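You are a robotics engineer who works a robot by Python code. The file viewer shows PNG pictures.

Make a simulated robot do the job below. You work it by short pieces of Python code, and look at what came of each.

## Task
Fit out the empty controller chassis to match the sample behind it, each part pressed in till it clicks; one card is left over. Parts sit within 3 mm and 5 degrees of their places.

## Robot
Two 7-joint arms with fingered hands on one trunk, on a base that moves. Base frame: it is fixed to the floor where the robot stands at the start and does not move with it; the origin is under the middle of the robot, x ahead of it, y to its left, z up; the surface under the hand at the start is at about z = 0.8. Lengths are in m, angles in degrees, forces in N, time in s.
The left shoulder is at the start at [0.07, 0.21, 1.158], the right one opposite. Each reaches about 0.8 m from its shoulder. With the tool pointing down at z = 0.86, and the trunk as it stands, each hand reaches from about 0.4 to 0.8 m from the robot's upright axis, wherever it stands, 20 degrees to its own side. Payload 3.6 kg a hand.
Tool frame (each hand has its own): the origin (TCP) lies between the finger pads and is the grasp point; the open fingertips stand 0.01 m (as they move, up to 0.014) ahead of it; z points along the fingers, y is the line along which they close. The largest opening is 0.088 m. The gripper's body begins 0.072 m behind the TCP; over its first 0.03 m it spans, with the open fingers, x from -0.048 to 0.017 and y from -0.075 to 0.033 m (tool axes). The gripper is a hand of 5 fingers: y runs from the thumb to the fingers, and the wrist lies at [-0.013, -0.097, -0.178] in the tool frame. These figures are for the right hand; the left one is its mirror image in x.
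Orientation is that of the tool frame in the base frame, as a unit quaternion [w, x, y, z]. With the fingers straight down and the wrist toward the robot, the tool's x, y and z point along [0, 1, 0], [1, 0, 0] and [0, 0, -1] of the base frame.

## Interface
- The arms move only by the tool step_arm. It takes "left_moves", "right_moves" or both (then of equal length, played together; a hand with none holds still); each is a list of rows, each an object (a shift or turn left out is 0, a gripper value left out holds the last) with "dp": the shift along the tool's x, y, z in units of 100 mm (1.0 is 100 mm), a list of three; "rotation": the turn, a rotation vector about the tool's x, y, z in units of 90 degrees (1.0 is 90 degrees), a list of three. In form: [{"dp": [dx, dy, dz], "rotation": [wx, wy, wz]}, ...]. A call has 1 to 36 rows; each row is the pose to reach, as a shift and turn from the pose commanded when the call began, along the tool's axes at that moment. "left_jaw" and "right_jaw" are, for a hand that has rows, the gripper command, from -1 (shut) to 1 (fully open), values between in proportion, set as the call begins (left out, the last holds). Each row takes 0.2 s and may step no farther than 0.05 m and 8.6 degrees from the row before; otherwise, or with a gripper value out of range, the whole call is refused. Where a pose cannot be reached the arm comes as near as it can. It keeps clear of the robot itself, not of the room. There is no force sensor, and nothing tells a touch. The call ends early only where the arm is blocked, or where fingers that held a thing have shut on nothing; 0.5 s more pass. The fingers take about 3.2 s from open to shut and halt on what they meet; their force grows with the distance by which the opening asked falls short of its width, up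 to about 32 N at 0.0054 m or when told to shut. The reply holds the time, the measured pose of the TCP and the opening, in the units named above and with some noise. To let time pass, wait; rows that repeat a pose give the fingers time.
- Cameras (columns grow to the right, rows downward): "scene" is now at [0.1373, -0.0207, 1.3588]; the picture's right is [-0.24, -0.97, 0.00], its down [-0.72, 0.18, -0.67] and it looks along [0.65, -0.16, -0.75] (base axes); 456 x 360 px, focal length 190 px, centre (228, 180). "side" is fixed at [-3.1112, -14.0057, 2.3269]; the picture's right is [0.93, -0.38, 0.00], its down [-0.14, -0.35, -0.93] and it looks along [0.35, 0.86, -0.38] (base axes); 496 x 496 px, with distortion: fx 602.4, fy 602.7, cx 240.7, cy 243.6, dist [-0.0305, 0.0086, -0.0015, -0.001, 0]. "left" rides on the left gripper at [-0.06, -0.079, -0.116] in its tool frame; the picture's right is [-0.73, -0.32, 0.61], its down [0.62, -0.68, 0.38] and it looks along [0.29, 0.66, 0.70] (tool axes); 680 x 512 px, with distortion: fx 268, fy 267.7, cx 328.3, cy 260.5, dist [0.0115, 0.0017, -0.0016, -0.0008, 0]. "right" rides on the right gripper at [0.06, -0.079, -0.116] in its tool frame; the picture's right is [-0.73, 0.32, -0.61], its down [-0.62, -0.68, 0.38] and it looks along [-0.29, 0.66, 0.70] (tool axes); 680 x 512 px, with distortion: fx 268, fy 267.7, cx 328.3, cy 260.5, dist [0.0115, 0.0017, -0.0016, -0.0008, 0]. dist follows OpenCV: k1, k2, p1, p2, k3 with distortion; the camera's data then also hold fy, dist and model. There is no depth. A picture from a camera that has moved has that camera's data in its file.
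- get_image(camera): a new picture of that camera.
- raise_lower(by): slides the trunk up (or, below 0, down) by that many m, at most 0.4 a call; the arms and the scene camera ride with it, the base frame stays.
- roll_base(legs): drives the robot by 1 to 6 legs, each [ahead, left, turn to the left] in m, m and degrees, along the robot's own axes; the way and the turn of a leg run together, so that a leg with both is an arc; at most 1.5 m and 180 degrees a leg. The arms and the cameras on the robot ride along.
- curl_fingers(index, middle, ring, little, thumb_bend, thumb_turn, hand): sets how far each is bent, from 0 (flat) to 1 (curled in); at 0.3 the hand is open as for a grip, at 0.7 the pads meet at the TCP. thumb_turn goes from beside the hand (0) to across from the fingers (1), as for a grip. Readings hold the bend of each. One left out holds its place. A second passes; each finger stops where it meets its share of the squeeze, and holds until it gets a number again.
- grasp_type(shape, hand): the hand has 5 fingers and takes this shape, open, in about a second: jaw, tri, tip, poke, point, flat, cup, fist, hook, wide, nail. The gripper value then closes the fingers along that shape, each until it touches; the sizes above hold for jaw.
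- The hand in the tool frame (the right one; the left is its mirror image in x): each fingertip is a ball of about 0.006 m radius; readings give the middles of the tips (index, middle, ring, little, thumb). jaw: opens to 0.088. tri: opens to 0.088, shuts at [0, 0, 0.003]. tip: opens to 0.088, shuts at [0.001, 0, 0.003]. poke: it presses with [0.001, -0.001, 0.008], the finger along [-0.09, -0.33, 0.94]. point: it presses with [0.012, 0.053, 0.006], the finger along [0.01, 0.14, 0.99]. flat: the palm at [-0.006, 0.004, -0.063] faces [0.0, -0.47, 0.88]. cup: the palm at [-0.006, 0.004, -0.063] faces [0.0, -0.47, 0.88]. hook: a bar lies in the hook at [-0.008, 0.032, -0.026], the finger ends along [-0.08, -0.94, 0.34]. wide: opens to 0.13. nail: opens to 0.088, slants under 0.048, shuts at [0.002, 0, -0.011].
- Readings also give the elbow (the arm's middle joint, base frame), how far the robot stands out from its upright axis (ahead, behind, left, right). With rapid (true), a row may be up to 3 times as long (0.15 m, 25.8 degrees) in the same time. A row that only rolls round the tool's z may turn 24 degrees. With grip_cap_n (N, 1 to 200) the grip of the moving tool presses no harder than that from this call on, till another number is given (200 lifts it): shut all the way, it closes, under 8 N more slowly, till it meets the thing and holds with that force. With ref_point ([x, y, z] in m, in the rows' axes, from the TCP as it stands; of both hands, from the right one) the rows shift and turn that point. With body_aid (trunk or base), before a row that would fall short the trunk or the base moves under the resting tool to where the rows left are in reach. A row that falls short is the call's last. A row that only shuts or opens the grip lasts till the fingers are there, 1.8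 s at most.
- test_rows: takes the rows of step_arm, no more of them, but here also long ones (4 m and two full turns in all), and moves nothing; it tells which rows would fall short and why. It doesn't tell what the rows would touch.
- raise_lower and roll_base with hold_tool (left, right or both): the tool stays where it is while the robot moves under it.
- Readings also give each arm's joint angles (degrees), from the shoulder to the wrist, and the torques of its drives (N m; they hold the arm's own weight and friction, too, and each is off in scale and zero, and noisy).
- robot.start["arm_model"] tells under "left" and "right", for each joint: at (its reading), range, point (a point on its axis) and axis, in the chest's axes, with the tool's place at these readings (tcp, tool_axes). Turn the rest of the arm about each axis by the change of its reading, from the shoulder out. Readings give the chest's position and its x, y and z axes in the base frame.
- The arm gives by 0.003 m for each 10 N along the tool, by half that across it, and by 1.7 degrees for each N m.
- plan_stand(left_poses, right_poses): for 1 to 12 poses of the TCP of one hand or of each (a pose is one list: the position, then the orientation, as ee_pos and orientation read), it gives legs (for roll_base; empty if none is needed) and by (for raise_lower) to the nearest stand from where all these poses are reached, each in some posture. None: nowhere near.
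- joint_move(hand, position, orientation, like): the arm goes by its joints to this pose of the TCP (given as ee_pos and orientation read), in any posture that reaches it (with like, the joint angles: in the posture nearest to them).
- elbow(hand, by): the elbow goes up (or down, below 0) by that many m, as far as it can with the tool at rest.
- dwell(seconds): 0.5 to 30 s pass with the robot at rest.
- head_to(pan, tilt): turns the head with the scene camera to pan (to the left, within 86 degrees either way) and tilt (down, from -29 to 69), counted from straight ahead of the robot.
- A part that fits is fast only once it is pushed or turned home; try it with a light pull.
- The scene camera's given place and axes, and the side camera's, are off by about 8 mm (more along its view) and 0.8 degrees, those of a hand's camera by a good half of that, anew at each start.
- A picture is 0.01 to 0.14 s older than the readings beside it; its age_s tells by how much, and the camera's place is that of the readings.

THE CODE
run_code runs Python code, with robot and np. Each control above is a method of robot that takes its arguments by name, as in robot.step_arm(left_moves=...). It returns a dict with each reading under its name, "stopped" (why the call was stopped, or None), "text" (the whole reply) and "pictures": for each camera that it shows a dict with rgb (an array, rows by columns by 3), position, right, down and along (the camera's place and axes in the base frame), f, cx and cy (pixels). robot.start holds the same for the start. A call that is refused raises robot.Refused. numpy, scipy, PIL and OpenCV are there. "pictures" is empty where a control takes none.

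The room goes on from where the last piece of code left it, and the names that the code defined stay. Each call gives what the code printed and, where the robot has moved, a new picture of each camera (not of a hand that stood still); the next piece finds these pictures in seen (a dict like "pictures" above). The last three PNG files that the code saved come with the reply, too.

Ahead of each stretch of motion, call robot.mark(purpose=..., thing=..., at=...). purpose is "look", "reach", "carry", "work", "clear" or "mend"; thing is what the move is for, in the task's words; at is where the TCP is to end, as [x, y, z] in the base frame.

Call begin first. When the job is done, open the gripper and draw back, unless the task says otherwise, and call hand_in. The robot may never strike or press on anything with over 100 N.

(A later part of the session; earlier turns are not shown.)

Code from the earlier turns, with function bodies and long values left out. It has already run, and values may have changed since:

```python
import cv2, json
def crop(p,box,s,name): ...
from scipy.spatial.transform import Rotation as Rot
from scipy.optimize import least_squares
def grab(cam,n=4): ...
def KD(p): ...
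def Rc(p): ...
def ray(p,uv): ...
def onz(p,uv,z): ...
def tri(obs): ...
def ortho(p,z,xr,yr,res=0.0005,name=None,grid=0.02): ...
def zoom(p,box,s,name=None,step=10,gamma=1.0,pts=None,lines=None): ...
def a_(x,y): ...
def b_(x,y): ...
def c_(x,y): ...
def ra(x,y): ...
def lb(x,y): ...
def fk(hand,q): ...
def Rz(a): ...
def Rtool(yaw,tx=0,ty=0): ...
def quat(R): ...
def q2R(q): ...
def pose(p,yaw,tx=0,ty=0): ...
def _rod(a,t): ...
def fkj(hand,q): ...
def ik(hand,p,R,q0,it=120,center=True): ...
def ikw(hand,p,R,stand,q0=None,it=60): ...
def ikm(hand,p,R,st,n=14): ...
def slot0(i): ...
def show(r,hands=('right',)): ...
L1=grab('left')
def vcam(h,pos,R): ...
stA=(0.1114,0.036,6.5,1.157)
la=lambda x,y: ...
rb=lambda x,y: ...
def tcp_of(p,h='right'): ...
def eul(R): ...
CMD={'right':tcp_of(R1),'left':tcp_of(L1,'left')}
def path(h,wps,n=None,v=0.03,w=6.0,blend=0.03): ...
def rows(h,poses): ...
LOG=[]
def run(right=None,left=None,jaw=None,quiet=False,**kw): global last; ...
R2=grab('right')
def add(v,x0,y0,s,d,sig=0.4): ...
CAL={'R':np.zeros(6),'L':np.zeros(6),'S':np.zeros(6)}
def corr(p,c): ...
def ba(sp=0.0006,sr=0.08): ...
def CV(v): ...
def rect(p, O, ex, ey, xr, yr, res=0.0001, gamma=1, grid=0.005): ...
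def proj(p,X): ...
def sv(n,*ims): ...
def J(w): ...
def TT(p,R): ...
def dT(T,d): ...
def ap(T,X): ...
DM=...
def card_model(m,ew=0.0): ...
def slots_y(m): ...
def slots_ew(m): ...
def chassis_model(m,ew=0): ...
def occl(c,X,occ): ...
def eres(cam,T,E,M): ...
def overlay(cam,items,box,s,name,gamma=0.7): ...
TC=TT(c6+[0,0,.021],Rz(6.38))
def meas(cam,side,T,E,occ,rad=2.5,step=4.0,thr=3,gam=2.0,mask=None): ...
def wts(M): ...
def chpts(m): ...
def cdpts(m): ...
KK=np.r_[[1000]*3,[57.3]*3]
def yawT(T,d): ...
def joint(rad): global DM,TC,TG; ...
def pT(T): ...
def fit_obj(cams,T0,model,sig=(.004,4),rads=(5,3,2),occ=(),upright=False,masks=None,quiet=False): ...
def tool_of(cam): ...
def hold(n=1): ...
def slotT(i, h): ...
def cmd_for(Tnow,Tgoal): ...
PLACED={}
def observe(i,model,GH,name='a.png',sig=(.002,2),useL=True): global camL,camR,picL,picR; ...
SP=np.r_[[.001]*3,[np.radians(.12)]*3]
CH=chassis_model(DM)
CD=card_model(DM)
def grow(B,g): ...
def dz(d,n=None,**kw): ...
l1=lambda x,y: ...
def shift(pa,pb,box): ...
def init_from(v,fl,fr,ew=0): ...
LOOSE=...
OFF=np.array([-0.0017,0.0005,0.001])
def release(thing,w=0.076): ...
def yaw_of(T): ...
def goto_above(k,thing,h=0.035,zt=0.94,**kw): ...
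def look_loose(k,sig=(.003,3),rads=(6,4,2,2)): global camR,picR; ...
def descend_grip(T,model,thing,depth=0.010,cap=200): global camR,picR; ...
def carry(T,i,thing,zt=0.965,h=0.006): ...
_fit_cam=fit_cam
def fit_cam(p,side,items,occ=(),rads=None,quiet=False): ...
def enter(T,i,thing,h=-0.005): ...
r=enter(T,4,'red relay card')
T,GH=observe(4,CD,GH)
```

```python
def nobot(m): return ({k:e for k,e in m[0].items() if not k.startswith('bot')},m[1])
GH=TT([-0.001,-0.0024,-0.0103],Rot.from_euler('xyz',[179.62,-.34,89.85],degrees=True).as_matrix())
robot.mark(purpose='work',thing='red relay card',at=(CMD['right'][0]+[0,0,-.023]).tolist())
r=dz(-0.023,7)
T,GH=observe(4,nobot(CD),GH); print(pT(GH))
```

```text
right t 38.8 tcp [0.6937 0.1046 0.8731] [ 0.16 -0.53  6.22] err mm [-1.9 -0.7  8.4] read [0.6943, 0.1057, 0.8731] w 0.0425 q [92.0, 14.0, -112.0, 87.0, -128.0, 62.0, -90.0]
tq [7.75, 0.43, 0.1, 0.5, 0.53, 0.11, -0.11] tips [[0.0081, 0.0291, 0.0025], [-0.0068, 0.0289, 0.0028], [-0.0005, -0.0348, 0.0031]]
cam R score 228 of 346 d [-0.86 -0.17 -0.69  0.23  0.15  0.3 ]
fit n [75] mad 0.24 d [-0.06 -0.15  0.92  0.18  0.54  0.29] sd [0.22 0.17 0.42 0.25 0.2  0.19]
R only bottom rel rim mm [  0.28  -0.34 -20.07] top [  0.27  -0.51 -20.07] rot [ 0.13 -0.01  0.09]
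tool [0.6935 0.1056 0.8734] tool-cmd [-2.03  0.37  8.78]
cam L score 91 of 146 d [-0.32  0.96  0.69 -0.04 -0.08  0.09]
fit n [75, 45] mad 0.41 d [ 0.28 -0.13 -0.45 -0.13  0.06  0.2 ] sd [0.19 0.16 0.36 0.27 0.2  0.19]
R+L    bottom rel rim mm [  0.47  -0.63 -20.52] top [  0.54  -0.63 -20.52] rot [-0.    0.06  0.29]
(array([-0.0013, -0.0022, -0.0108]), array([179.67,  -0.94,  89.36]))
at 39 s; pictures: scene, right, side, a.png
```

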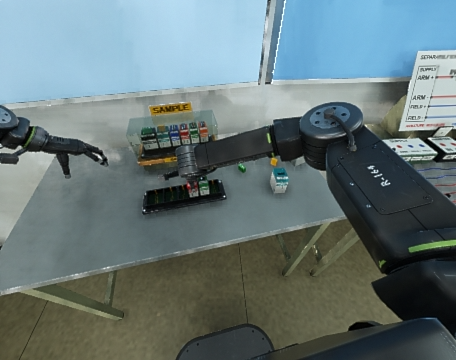

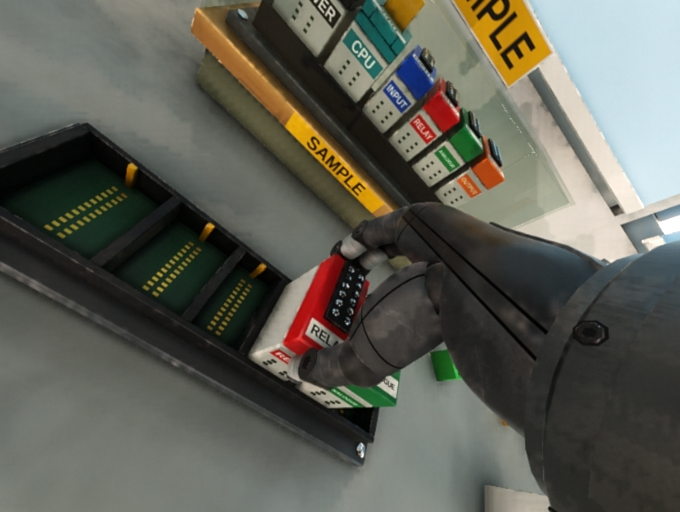

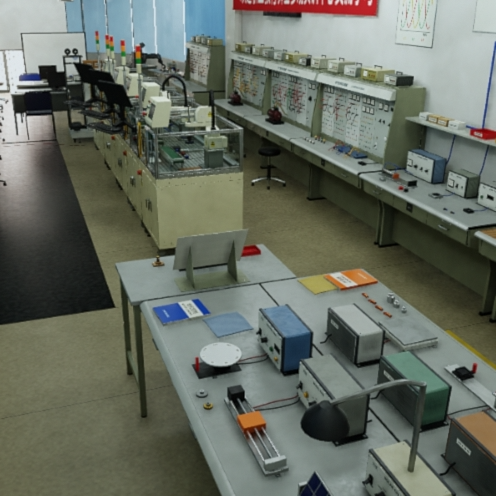

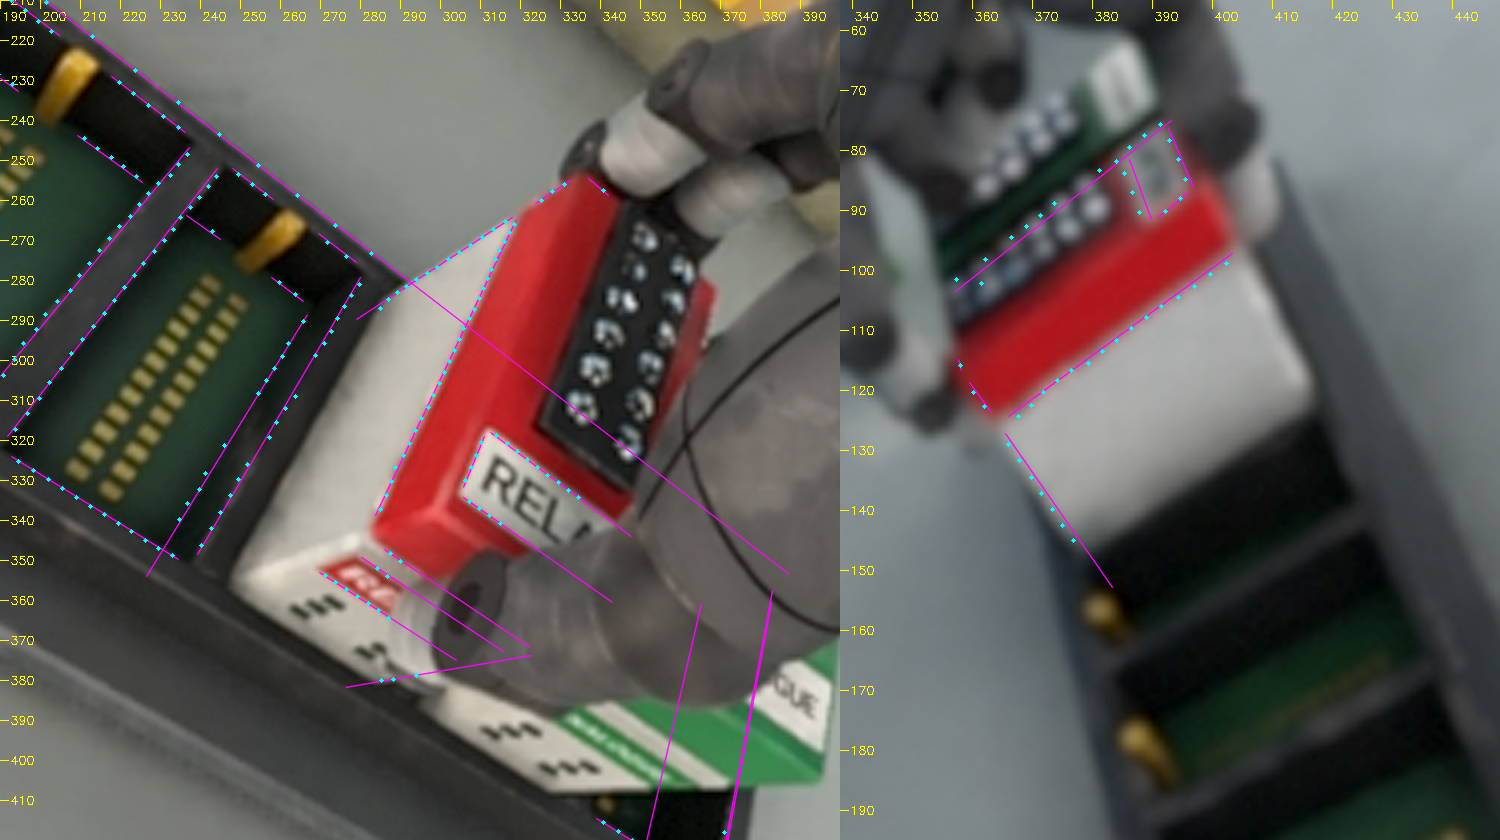

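```python
def pull(thing,d):
    robot.mark(purpose='work',thing=thing,at=(CMD['right'][0]+[0,0,d]).tolist()); return dz(d,3)
r=pull('red relay card',0.011)
T,GH=observe(4,nobot(CD),GH)
```

```text
right t 39.7 tcp [0.694  0.1044 0.8739] [ 0.06 -0.33  6.31] err mm [-1.6 -0.8 -1.7] read [0.6934, 0.1056, 0.8736] w 0.0429 q [92.0, 14.0, -112.0, 88.0, -128.0, 62.0, -90.0]
tq [16.23, -0.34, 5.37, 0.04, -0.43, 0.01, 0.14] tips [[0.0081, 0.0291, 0.0025], [-0.0068, 0.0289, 0.0028], [-0.0003, -0.0335, 0.003]]
cam R score 237 of 368 d [-1.28 -0.37 -0.85  0.13  0.17  0.34]
fit n [74] mad 0.26 d [-0.04  0.03 -0.74  0.11 -0.18  0.04] sd [0.27 0.21 0.52 0.27 0.22 0.18]
R only bottom rel rim mm [  0.35  -0.44 -20.54] top [  0.52  -0.42 -20.54] rot [-0.01  0.13  0.32]
tool [0.6935 0.1058 0.8741] tool-cmd [-2.08  0.53 -1.52]
cam L score 84 of 141 d [-0.15 -0.18  0.06  0.   -0.16  0.03]
fit n [76, 48] mad 0.38 d [ 0.04  0.02 -0.02 -0.21 -0.07  0.08] sd [0.18 0.16 0.35 0.27 0.2  0.17]
R+L    bottom rel rim mm [  0.48  -0.68 -20.56] top [  0.56  -0.4  -20.56] rot [-0.22  0.06  0.4 ]
at 40 s; pictures: scene, side, a.png
```

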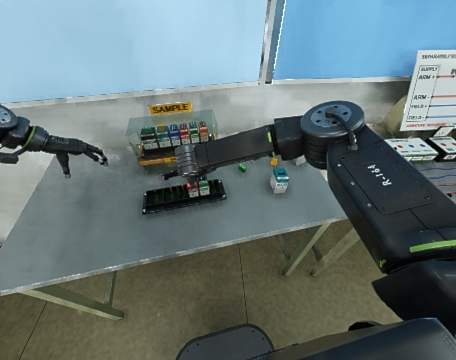

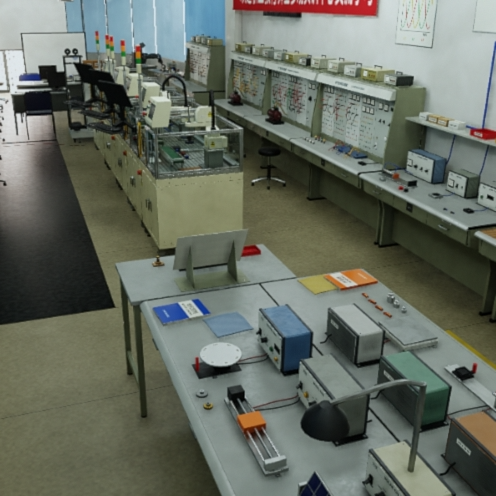

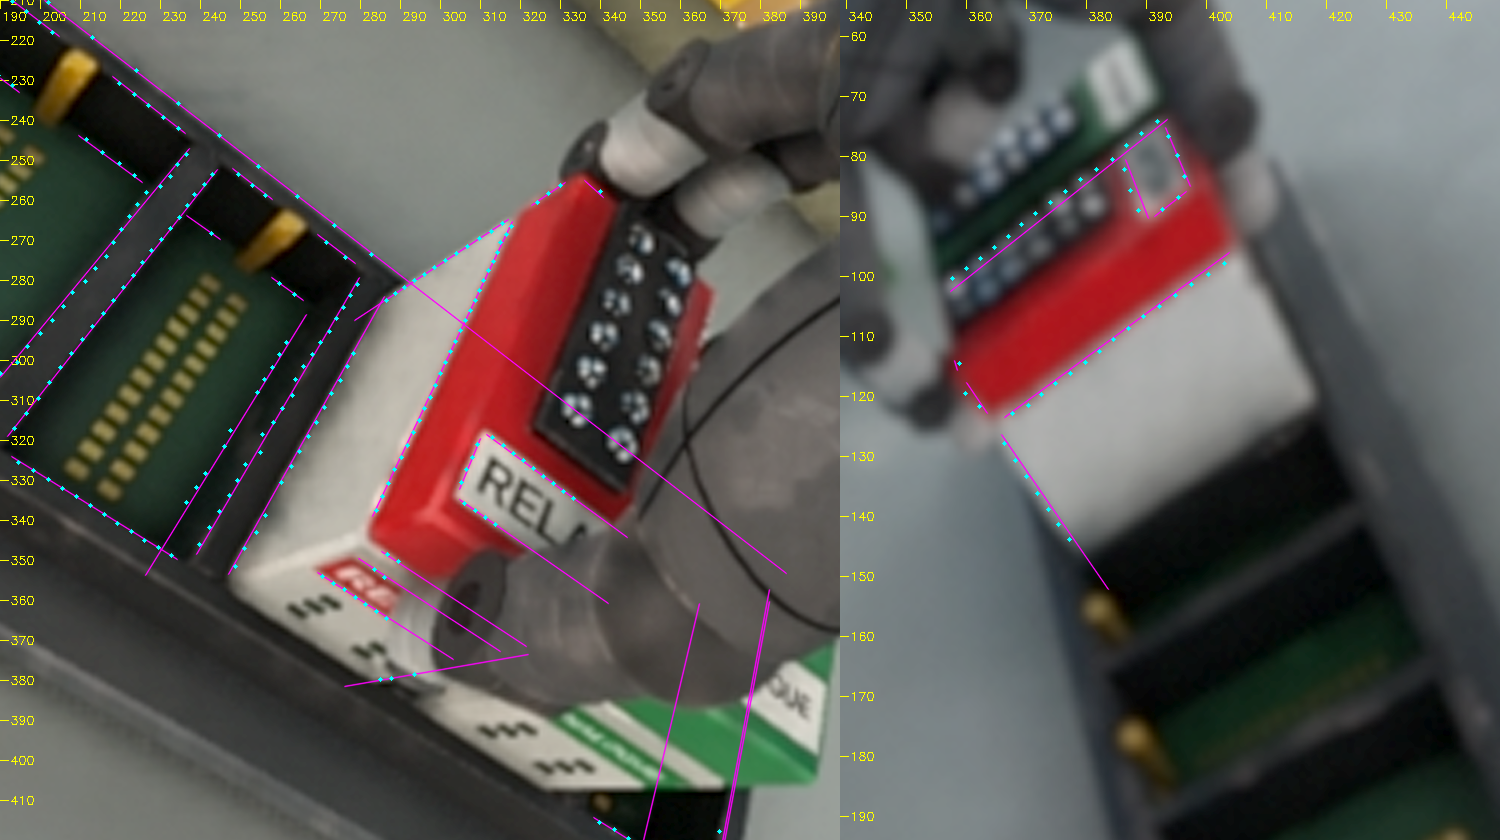

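```python
SEAT=-0.0204
PLACED['red']=(slotT(4,SEAT),nobot(CD));PLACED['green']=(slotT(5,SEAT),nobot(CD)); LOOSE.pop('red')
print('cover BR',tri([(CV('L0'),(350,88.7)),(CV('R0'),(278.3,23.3))]))
print('board FR',tri([(CV('L0'),(421,160.5)),(CV('R0'),(220,114))]))
print('cover FR',tri([(CV('L0'),(385.5,102.5)),(CV('L1'),(531,42))]))
for pos in ([.876,-.042,.862],[.876,-.042,.98],[*slot0(2),.86],[*slot0(2),.98]):
    q,e,mg,P=ikw('right',pos,Rtool(-8.6 if pos[0]>.8 else 6.5),stA,q0=last['right_joint angles'],it=100);print(pos,round(e,4),round(mg),q.round())
zoom(R2,(380,0,560,240),4,'a.png'); zoom(L1,(440,10,620,170),5,'b.png');
```

```text
cover BR (array([0.97702278, 0.01408373, 0.97649467]), [[0.0, 0.1], [0.1, -0.1]])
board FR (array([ 0.86182376, -0.00132042,  0.84660303]), [[-0.5, -0.8], [-0.8, 0.6]])
cover FR (array([ 0.87165469, -0.00009965,  0.9727646 ]), [[-0.1, -0.4], [-0.1, 0.6]])
[0.876, -0.042, 0.862] 0.0 22 [  81.    6. -104.   24. -107.   47. -133.]
[0.876, -0.042, 0.98] 0.0 24 [  96.   12. -108.   37. -100.   57. -132.]
[np.float64(0.68), np.float64(0.184), 0.86] 0.0 21 [  92.   -1. -116.   74. -121.   60.  -88.]
[np.float64(0.68), np.float64(0.184), 0.98] 0.0 20 [ 110.   -1. -118.   79. -103.   61.  -93.]
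at 40 s; pictures: a.png, b.png
```

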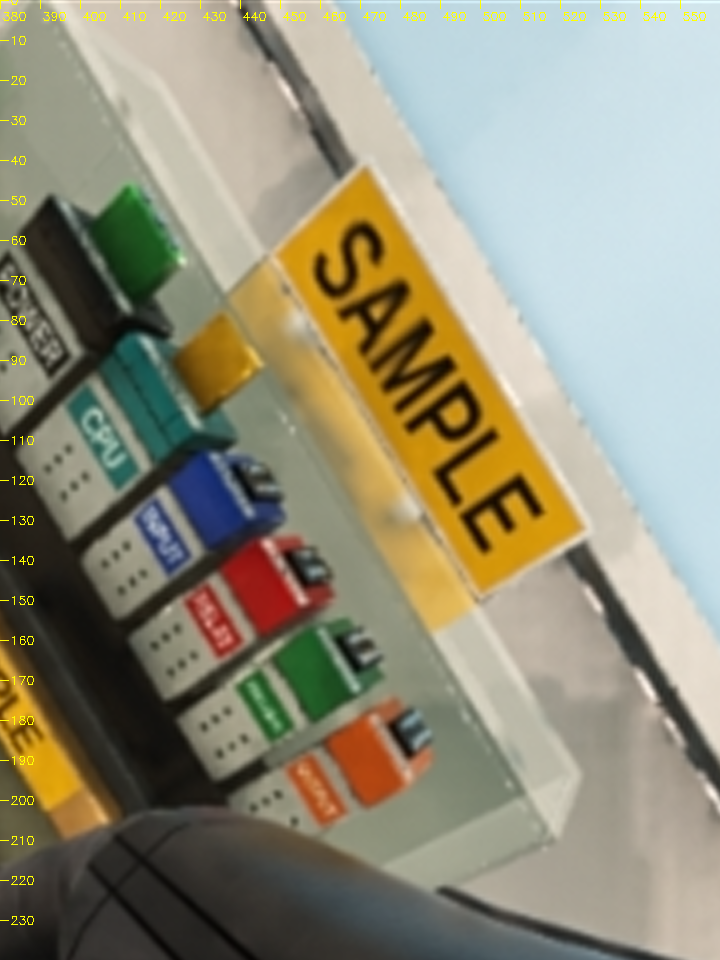

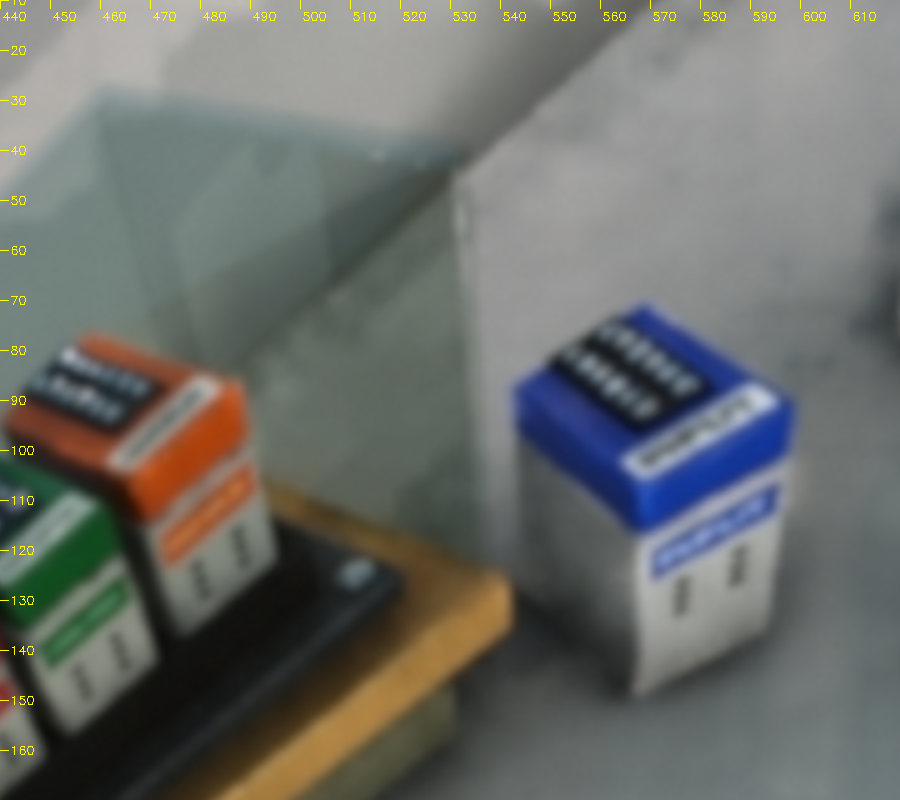

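```python
r=release('red relay card')
T=LOOSE['blue'][0]; p=T[:3,3]+[0,0,.035]-OFF; R=Rtool(yaw_of(T)); p0,Q=CMD['right']
robot.mark(purpose='reach',thing='blue input card',at=p.tolist())
r=run(path('right',[([p0[0],p0[1],.935],Q),([.765,-.048,.935],Rtool(-5)),([.85,-.044,.925],R),(p,R)],v=0.028,blend=0.025))
T=look_loose('blue'); R8=picR
```

```text
right t 41.6 tcp [0.6939 0.1064 0.8773] [ 0.06 -0.32  6.22] err mm [-1.7  1.1  1.6] read [0.6932, 0.1067, 0.8742] w 0.0743 q [92.0, 14.0, -112.0, 88.0, -128.0, 62.0, -90.0]
right t 46.1 tcp [ 0.8761 -0.043   0.9079] [-0.28  0.16 -8.64] err mm [-2.  -0.7  1.3] read [0.8766, -0.0426, 0.906] w 0.0742 q [88.0, 11.0, -106.0, 35.0, -107.0, 52.0, -129.0]
fit n [149] mad 0.28 d [-0.82 -1.63  0.55 -0.    0.    0.09] sd [0.1  0.11 0.28 0.01 0.01 0.16]
blue (array([ 0.8753, -0.0433,  0.8731]), array([-0. ,  0. , -8.5]))
at 46 s; pictures: scene, right, side, a.png
```

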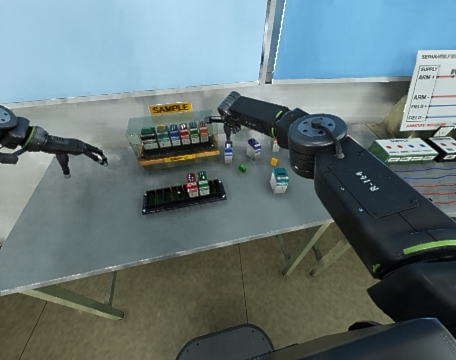

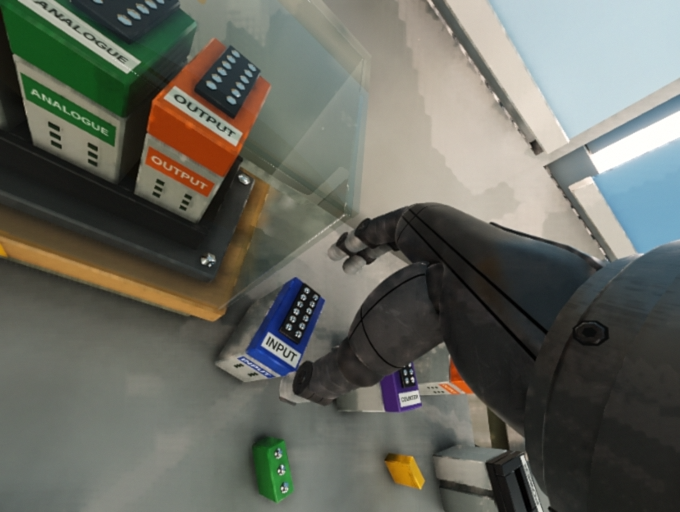

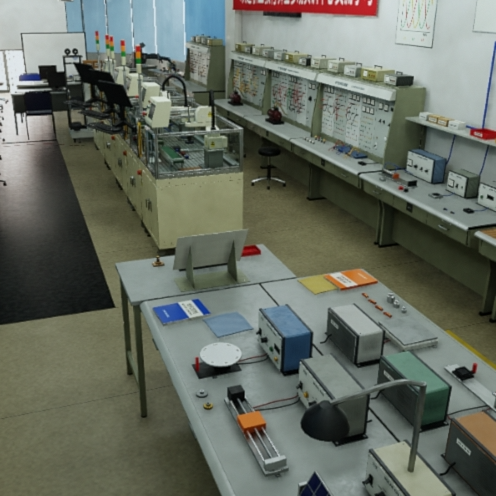

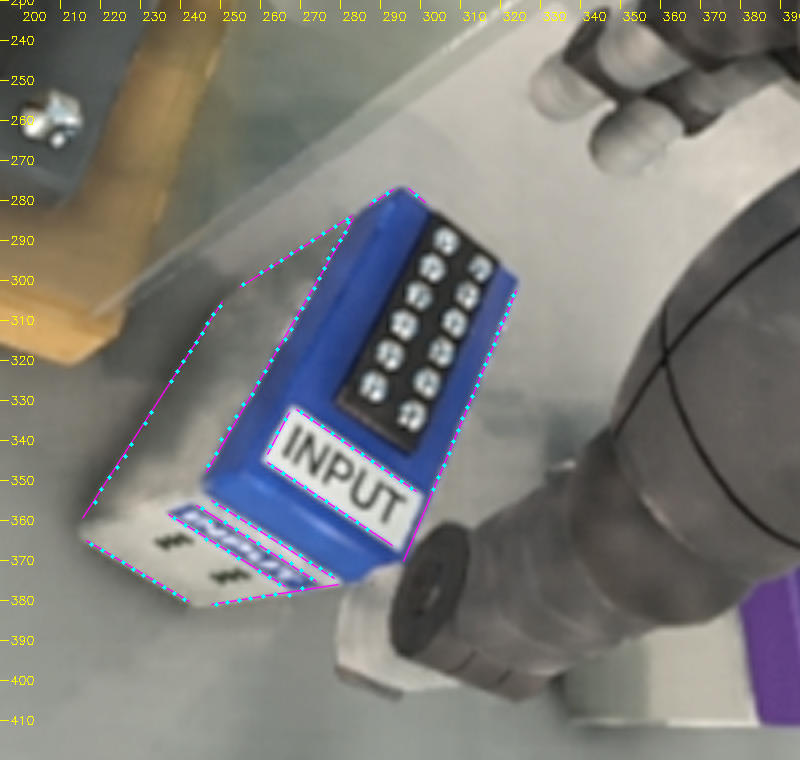

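```python
T,GH=descend_grip(T,CD,'blue input card'); R9=picR
```

```text
right t 47.7 tcp [ 0.8732 -0.0406  0.8606] [-0.18  0.15 -8.61] err mm [-3.2  1.4 -1.2] read [0.8741, -0.0417, 0.8609] w 0.0742 q [82.0, 8.0, -106.0, 29.0, -107.0, 48.0, -130.0]
right t 49.4 tcp [ 0.8732 -0.0406  0.8609] [-0.16  0.2  -8.62] err mm [-3.2  1.3 -0.9] read [0.8741, -0.0417, 0.8611] w 0.0429 q [82.0, 8.0, -106.0, 29.0, -107.0, 48.0, -130.0]
[[0.0079, 0.0338, 0.0027], [-0.0081, 0.0338, 0.0021], [0.0001, -0.0303, 0.0021]]
fit n [111] mad 0.17 d [-1.09  1.36 -0.82  0.16  0.01  0.03] sd [0.25 0.19 0.47 0.1  0.12 0.16]
(array([ 0.8744, -0.0418,  0.8723]), array([ 0.16,  0.01, -8.47])) (array([-0.001 ,  0.0014, -0.0114]), array([-179.68,    0.19,   89.84]))
at 49 s; pictures: scene, right, side, b.png
```

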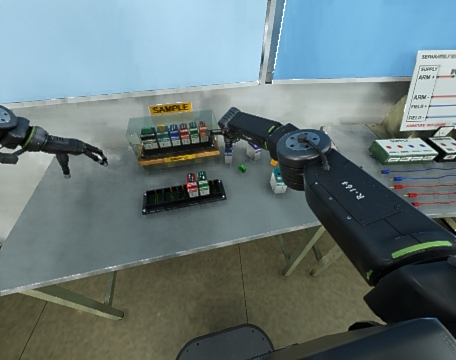

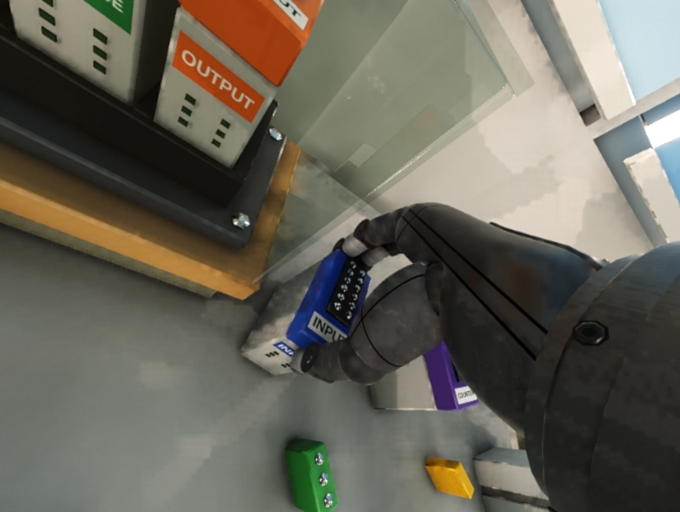

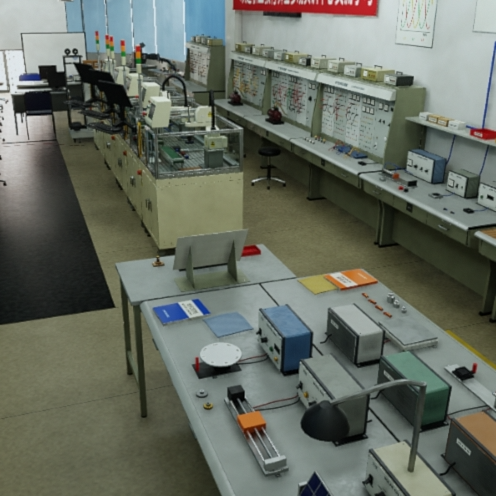

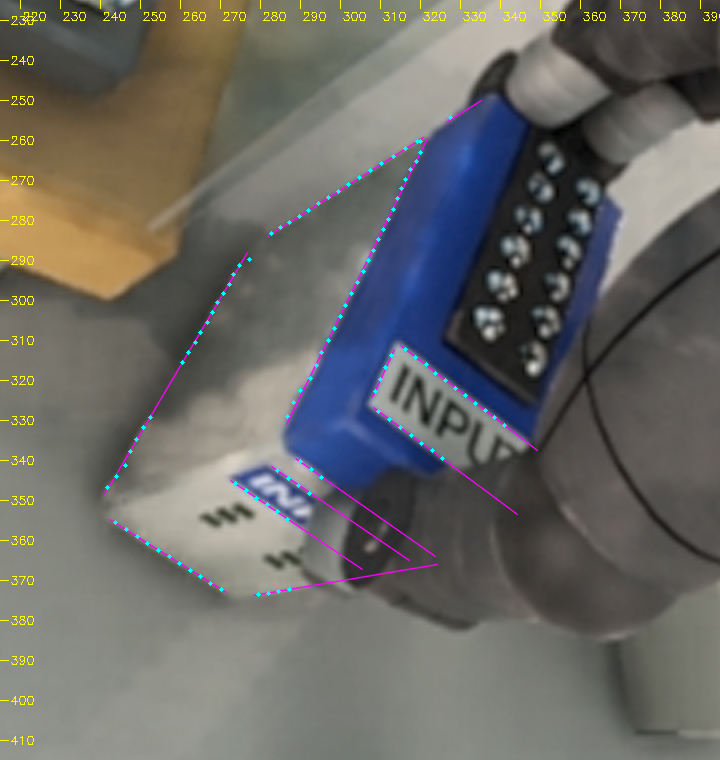

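```python
OFFC=np.array([-0.0022,0.0006,0.0014])
def cmd_slot(Tgoal,GH):
    Tt=Tgoal@np.linalg.inv(GH); return Tt[:3,3]-OFFC,Tt[:3,:3]
p,R=cmd_slot(slotT(3,.006),GH); p0,Q=CMD['right']
robot.mark(purpose='carry',thing='blue input card',at=p.tolist())
r=run(path('right',[(p0+[0,0,.05],Q),([.765,-.042,.982],Rtool(-4)),([p[0],p[1],.982],R),(p,R)],v=0.026,blend=0.02))
T,GH=observe(3,CD,GH); print(pT(GH))
```

```text
right t 54.9 tcp [0.6861 0.1423 0.8991] [-0.2   0.26  6.19] err mm [-1.1  0.8  1.2] read [0.6854, 0.1422, 0.8987] w 0.0418 q [94.0, 9.0, -111.0, 84.0, -123.0, 65.0, -91.0]
cam R score 145 of 276 d [ 1.2  -1.61 -0.79 -0.44 -0.55 -0.38]
fit n [113] mad 0.16 d [ 0.02 -0.22 -0.18  0.17  0.03  0.32] sd [0.24 0.18 0.45 0.09 0.12 0.13]
R only bottom rel rim mm [-0.24  0.84  6.4 ] top [0.9  0.49 6.39] rot [0.27 0.87 0.42]
tool [0.6857 0.1429 0.8999] tool-cmd [-1.57  1.4   1.99]
cam L score 72 of 117 d [-0.26  0.38  0.53 -0.03 -0.04  0.04]
fit n [114, 69] mad 0.35 d [ 0.52 -0.36 -0.99  0.1   0.21  0.14] sd [0.16 0.13 0.29 0.08 0.09 0.13]
R+L    bottom rel rim mm [-0.    0.61  5.41] top [1.4  0.14 5.39] rot [0.37 1.08 0.57]
(array([-0.0015,  0.0019, -0.0102]), array([-179.42,   -0.04,   89.37]))
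at 55 s; pictures: scene, right, side, a.png
```

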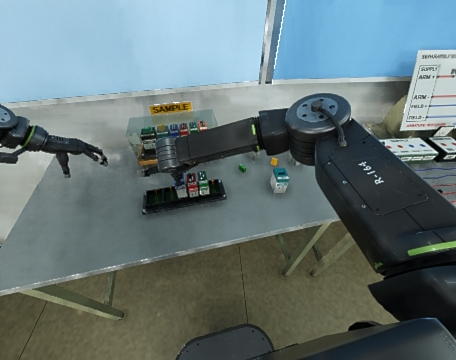

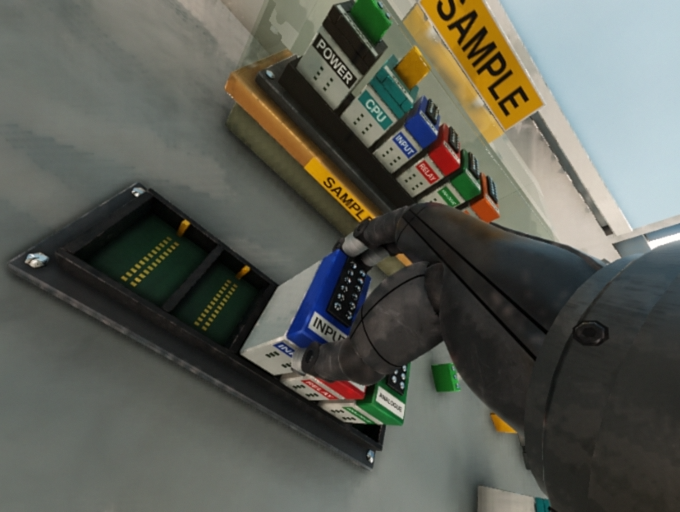

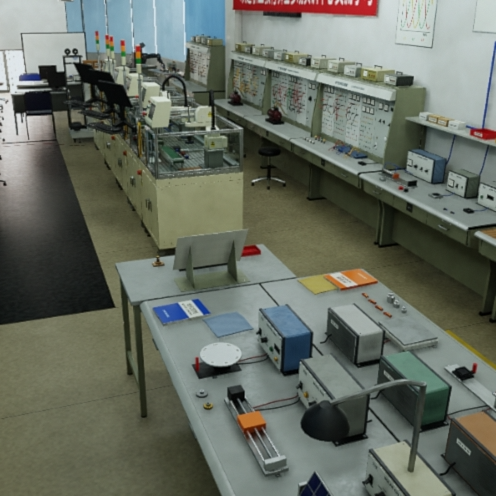

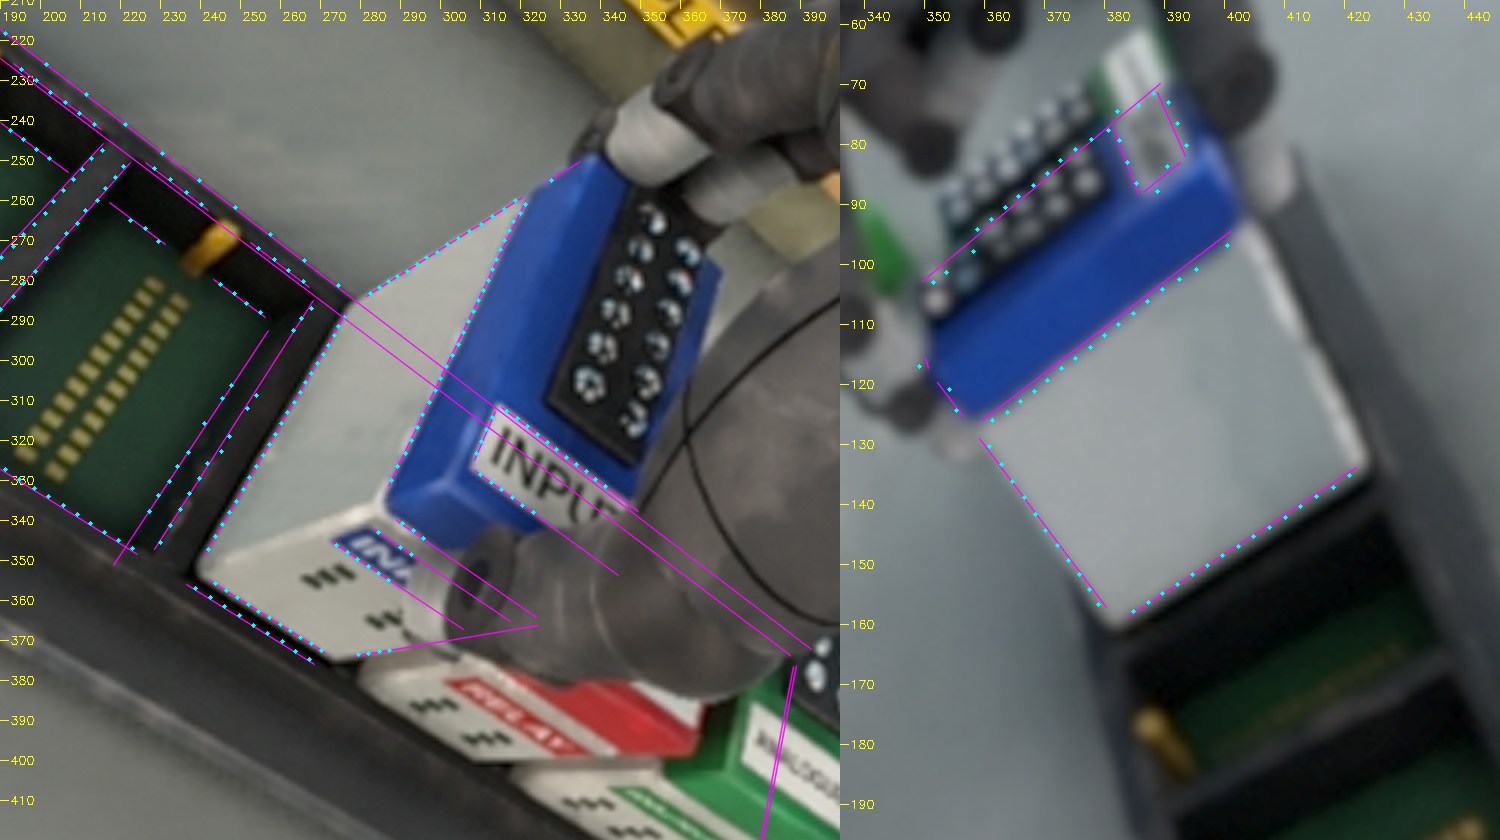

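```python
items=[(TC,CH)]+list(PLACED.values())
cam,Mc,x=fit_cam(picR,'R',items,[(T,CD[1])])
im=overlay(cam,[(t,m[0],M) for (t,m),M in zip(items,Mc)],(0,170,420,480),3.6,None,gamma=.55)
for k,pp in chpts(DM).items():
    u=(proj(cam,ap(TC,pp))[0]-[0,170])*3.6; cv2.circle(im,(int(round(u[0])),int(round(u[1]))),3,(255,0,0),-1)
sv('a.png',im)
```

```text
cam R score 145 of 281 d [ 1.17 -2.28 -1.18 -0.62 -0.5  -0.41]
at 55 s; pictures: a.png
```

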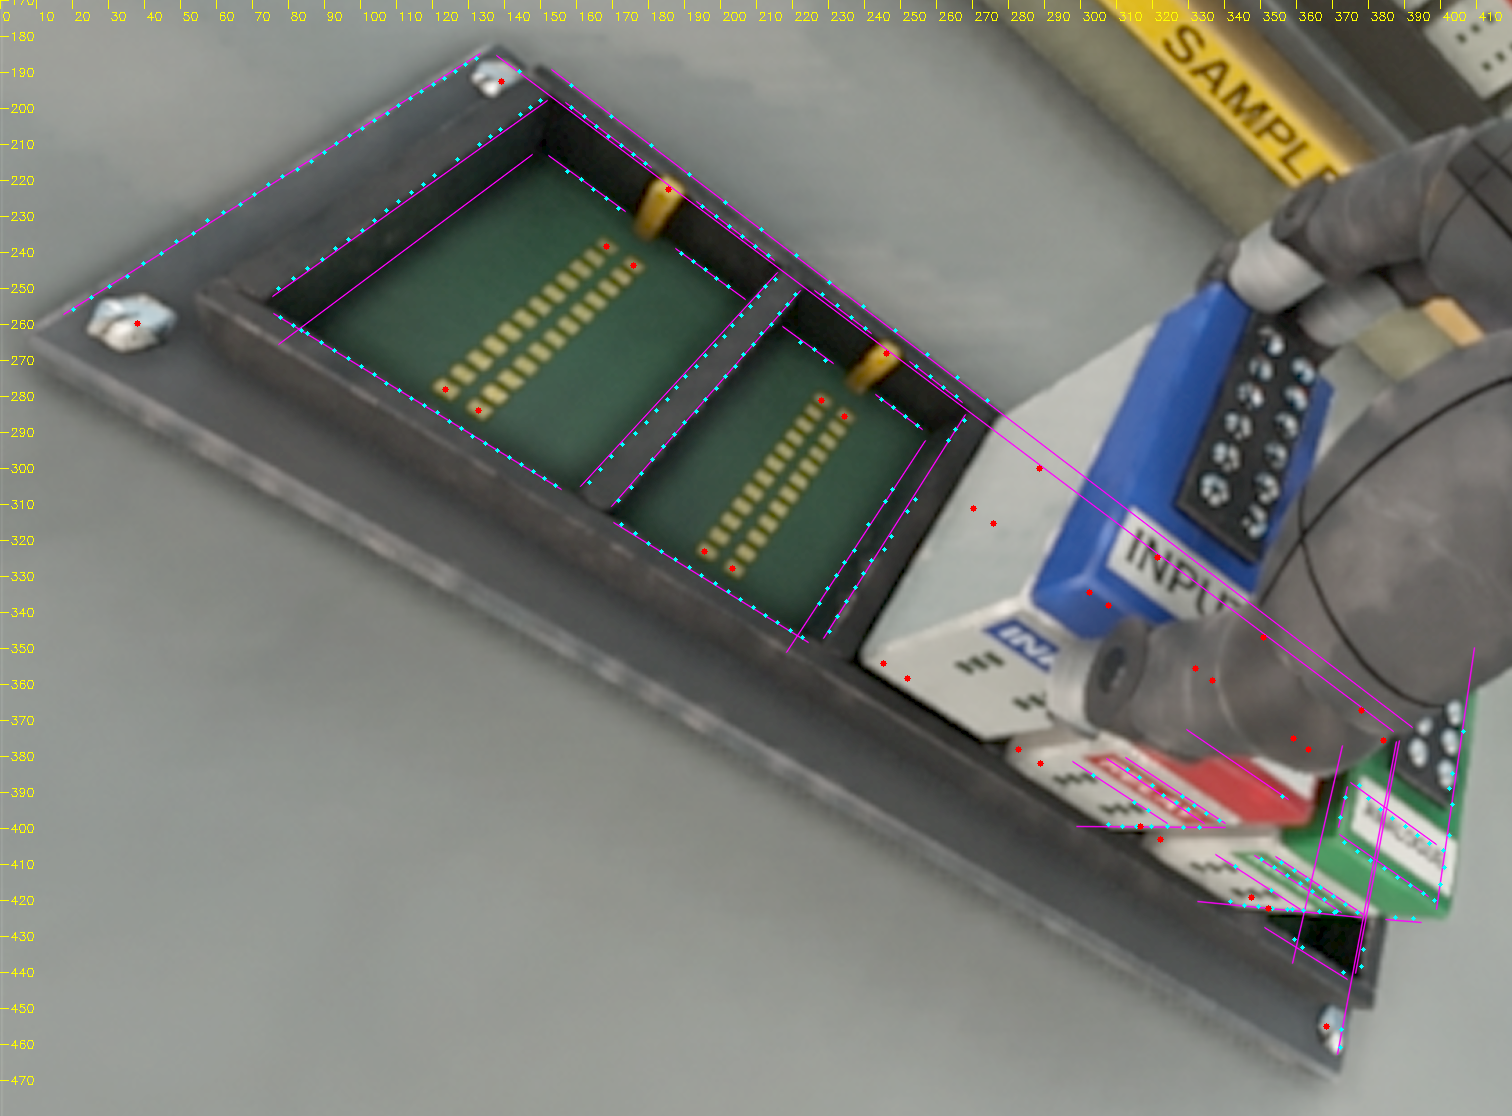

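```python
def fit_cam(p,side,items,occ=(),rads=None,quiet=False,useplaced=True):
    g=.0035 if side=='R' else .006
    def one(x,rad,which):
        cam=corr(p,CAL[side]+x); Ms=[]
        for j,(T,m) in enumerate(items):
            if j and not which: Ms.append([]); continue
            oc=[(t,mm[1] if (k==j or k==0) else grow(mm[1],g)) for k,(t,mm) in enumerate(items)]+[(t,grow(B,g)) for t,B in occ]
            E={k:e for k,e in m[0].items() if k not in ('outF','plbF','pltF','pltB','f0','f1')} if (side=='R') else m[0]
            Ms.append(meas(cam,side,T,E,oc,rad))
        f=lambda x:np.concatenate([eres(corr(p,CAL[side]+x),T,m[0],M)*wts(M)/(.6 if side=='R' else .9) for (T,m),M in zip(items,Ms)]+[x/SP/1.2])
        so=least_squares(f,x,loss='soft_l1',x_scale=SP); return so.x,Ms
    best=None
    for rd in ((3,2,1.5),(1.75,1.5,1.5),(2.25,1.5,1.25)):
        x=np.zeros(6)
        for rad in rd: x,Ms=one(x,rad,False)
        if useplaced and len(items)>1:
            for rad in (1.75,1.5): x,Ms=one(x,rad,True)
        cam=corr(p,CAL[side]+x)
        e=np.concatenate([eres(cam,T,m[0],M) for (T,m),M in zip(items,Ms)]); sc=np.exp(-.5*(e/.4)**2).sum()-.5*((x/SP)**2).sum()
        if best is None or sc>best[0]: best=(sc,cam,Ms,x,len(e))
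    if not quiet: print('cam',side,'score',round(best[0]),'of',best[4],'d',(best[3]*KK).round(2))
    return best[1:4]
cam,Mc,x=fit_cam(picR,'R',items,[(T,CD[1])],useplaced=False)
T,GH=observe(3,CD,GH); print(pT(GH)); R10=picR
cam,Mc,x=fit_cam(picR,'R',items,[(T,CD[1])])
im=overlay(cam,[(t,m[0],M) for (t,m),M in zip(items,Mc)],(0,170,420,480),3.6,None,gamma=.55)
for k,pp in chpts(DM).items():
    u=(proj(cam,ap(TC,pp))[0]-[0,170])*3.6; cv2.circle(im,(int(round(u[0])),int(round(u[1]))),3,(255,0,0),-1)
sv('a.png',im)
```

```text
cam R score 145 of 206 d [-0.33  0.38 -1.34 -0.07 -0.12  0.07]
cam R score 174 of 272 d [-0.91  1.45 -0.74  0.15 -0.07  0.28]
fit n [113] mad 0.17 d [-0.48  0.33  0.9  -0.08 -0.18 -0.13] sd [0.25 0.18 0.46 0.09 0.12 0.14]
R only bottom rel rim mm [-0.38  0.94  4.84] top [-0.42  0.19  4.83] rot [ 0.57 -0.03  0.15]
tool [0.6845 0.1426 0.8984] tool-cmd [-2.72  1.08  0.51]
cam L score 76 of 128 d [-0.44  0.42  0.7  -0.03 -0.04  0.04]
fit n [114, 70] mad 0.33 d [ 0.14 -0.07 -0.22 -0.    0.05  0.04] sd [0.16 0.13 0.29 0.08 0.09 0.13]
R+L    bottom rel rim mm [-0.31  0.87  4.61] top [-0.28  0.13  4.61] rot [0.57 0.02 0.19]
(array([-0.0013,  0.0016, -0.0109]), array([-179.51,    0.1 ,   89.47]))
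cam R score 175 of 272 d [-0.91  1.45 -0.74  0.15 -0.07  0.28]
at 55 s; pictures: a.png
```

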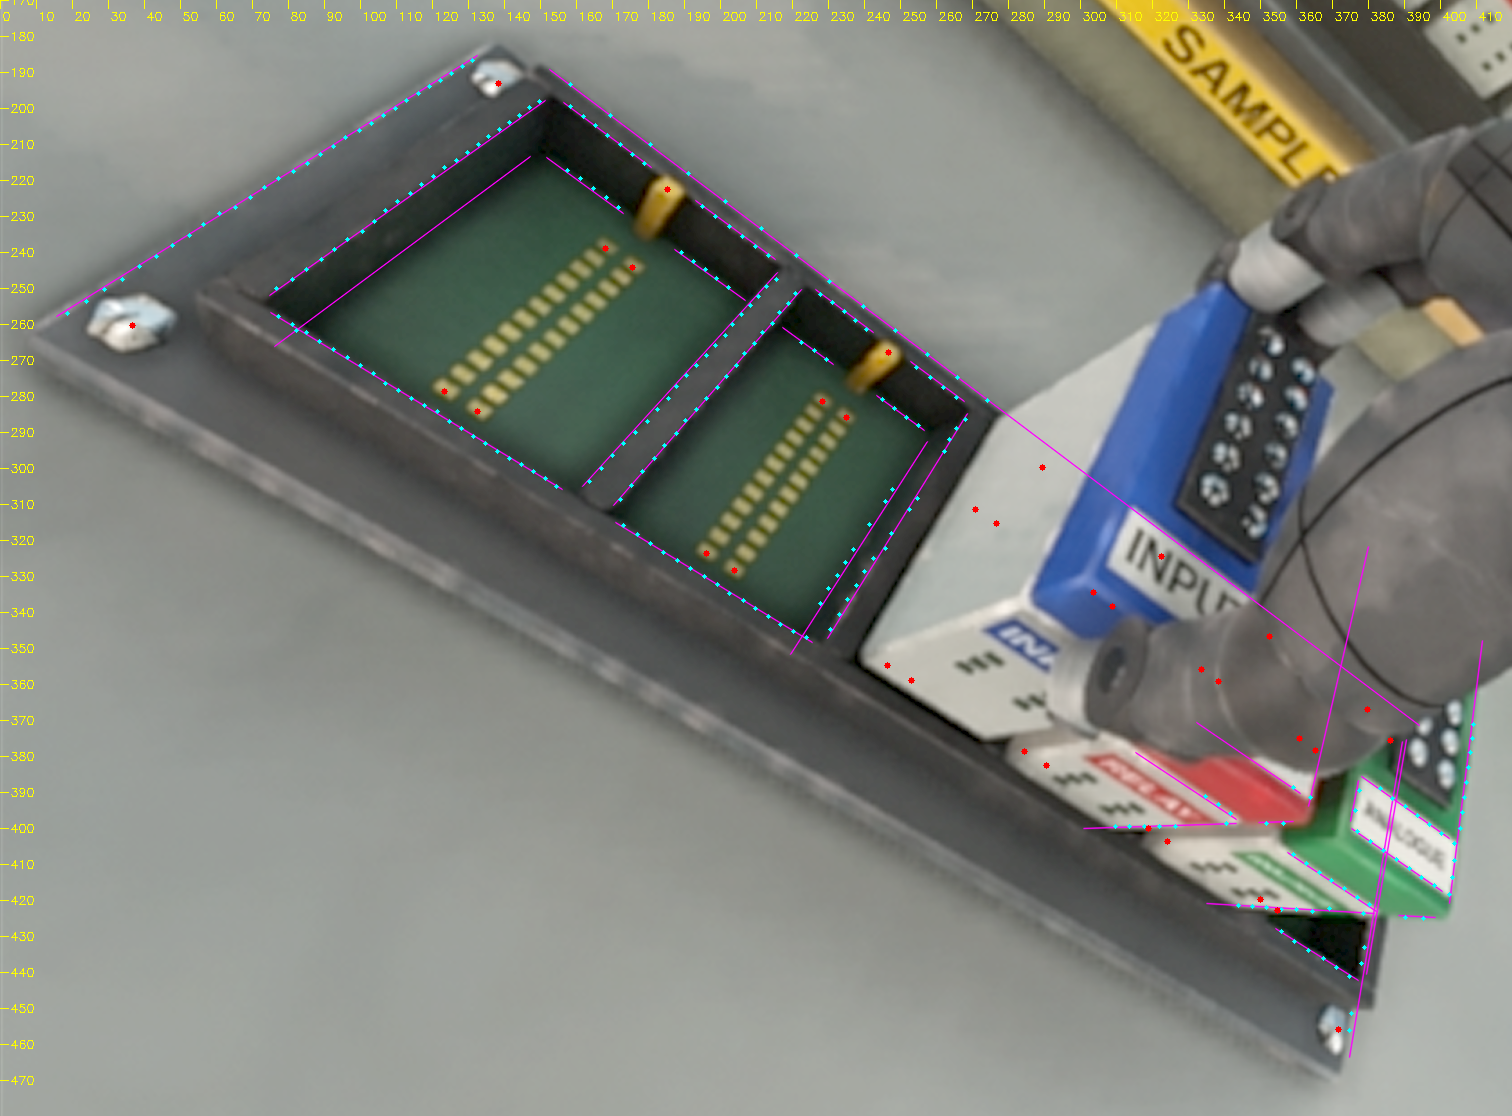

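```python
r=enter(T,3,'blue input card'); print(r['right_joint torques'],LOG[-2][3]['right_joint torques'])
T,GH=observe(3,nobot(CD),GH); print(pT(GH))
```

```text
right t 56.1 tcp [0.6863 0.1418 0.8898] [-0.89 -0.05  6.2 ] err mm [-1.3  0.5  1.5] read [0.6849, 0.1413, 0.8874] w 0.0418 q [94.0, 8.0, -111.0, 84.0, -124.0, 65.0, -90.0]
[15.32, 0.29, 4.09, -0.21, -0.68, 0.08, 0.02] [15.04, -0.23, 5.01, -1.26, -0.54, 0.05, -0.04]
cam R score 185 of 286 d [-0.56  1.49 -0.92  0.23 -0.02  0.32]
fit n [80] mad 0.17 d [ 0.19 -0.13 -0.38  0.18  0.18  0.09] sd [0.28 0.22 0.53 0.25 0.23 0.19]
R only bottom rel rim mm [ 0.42 -0.46 -4.55] top [ 0.15 -0.56 -4.55] rot [ 0.08 -0.21  0.3 ]
tool [0.6849 0.1419 0.8896] tool-cmd [-2.64  0.63  1.31]
cam L score 75 of 123 d [-0.64  0.76  0.36  0.   -0.05  0.01]
fit n [80, 52] mad 0.31 d [ 0.01  0.02  0.03 -0.11 -0.09  0.06] sd [0.16 0.14 0.3  0.23 0.18 0.18]
R+L    bottom rel rim mm [ 0.55 -0.58 -4.51] top [ 0.16 -0.54 -4.51] rot [-0.03 -0.29  0.37]
(array([-0.0014,  0.0018, -0.0106]), array([-179.44,    0.01,   89.31]))
at 56 s; pictures: scene, right, side, a.png
```

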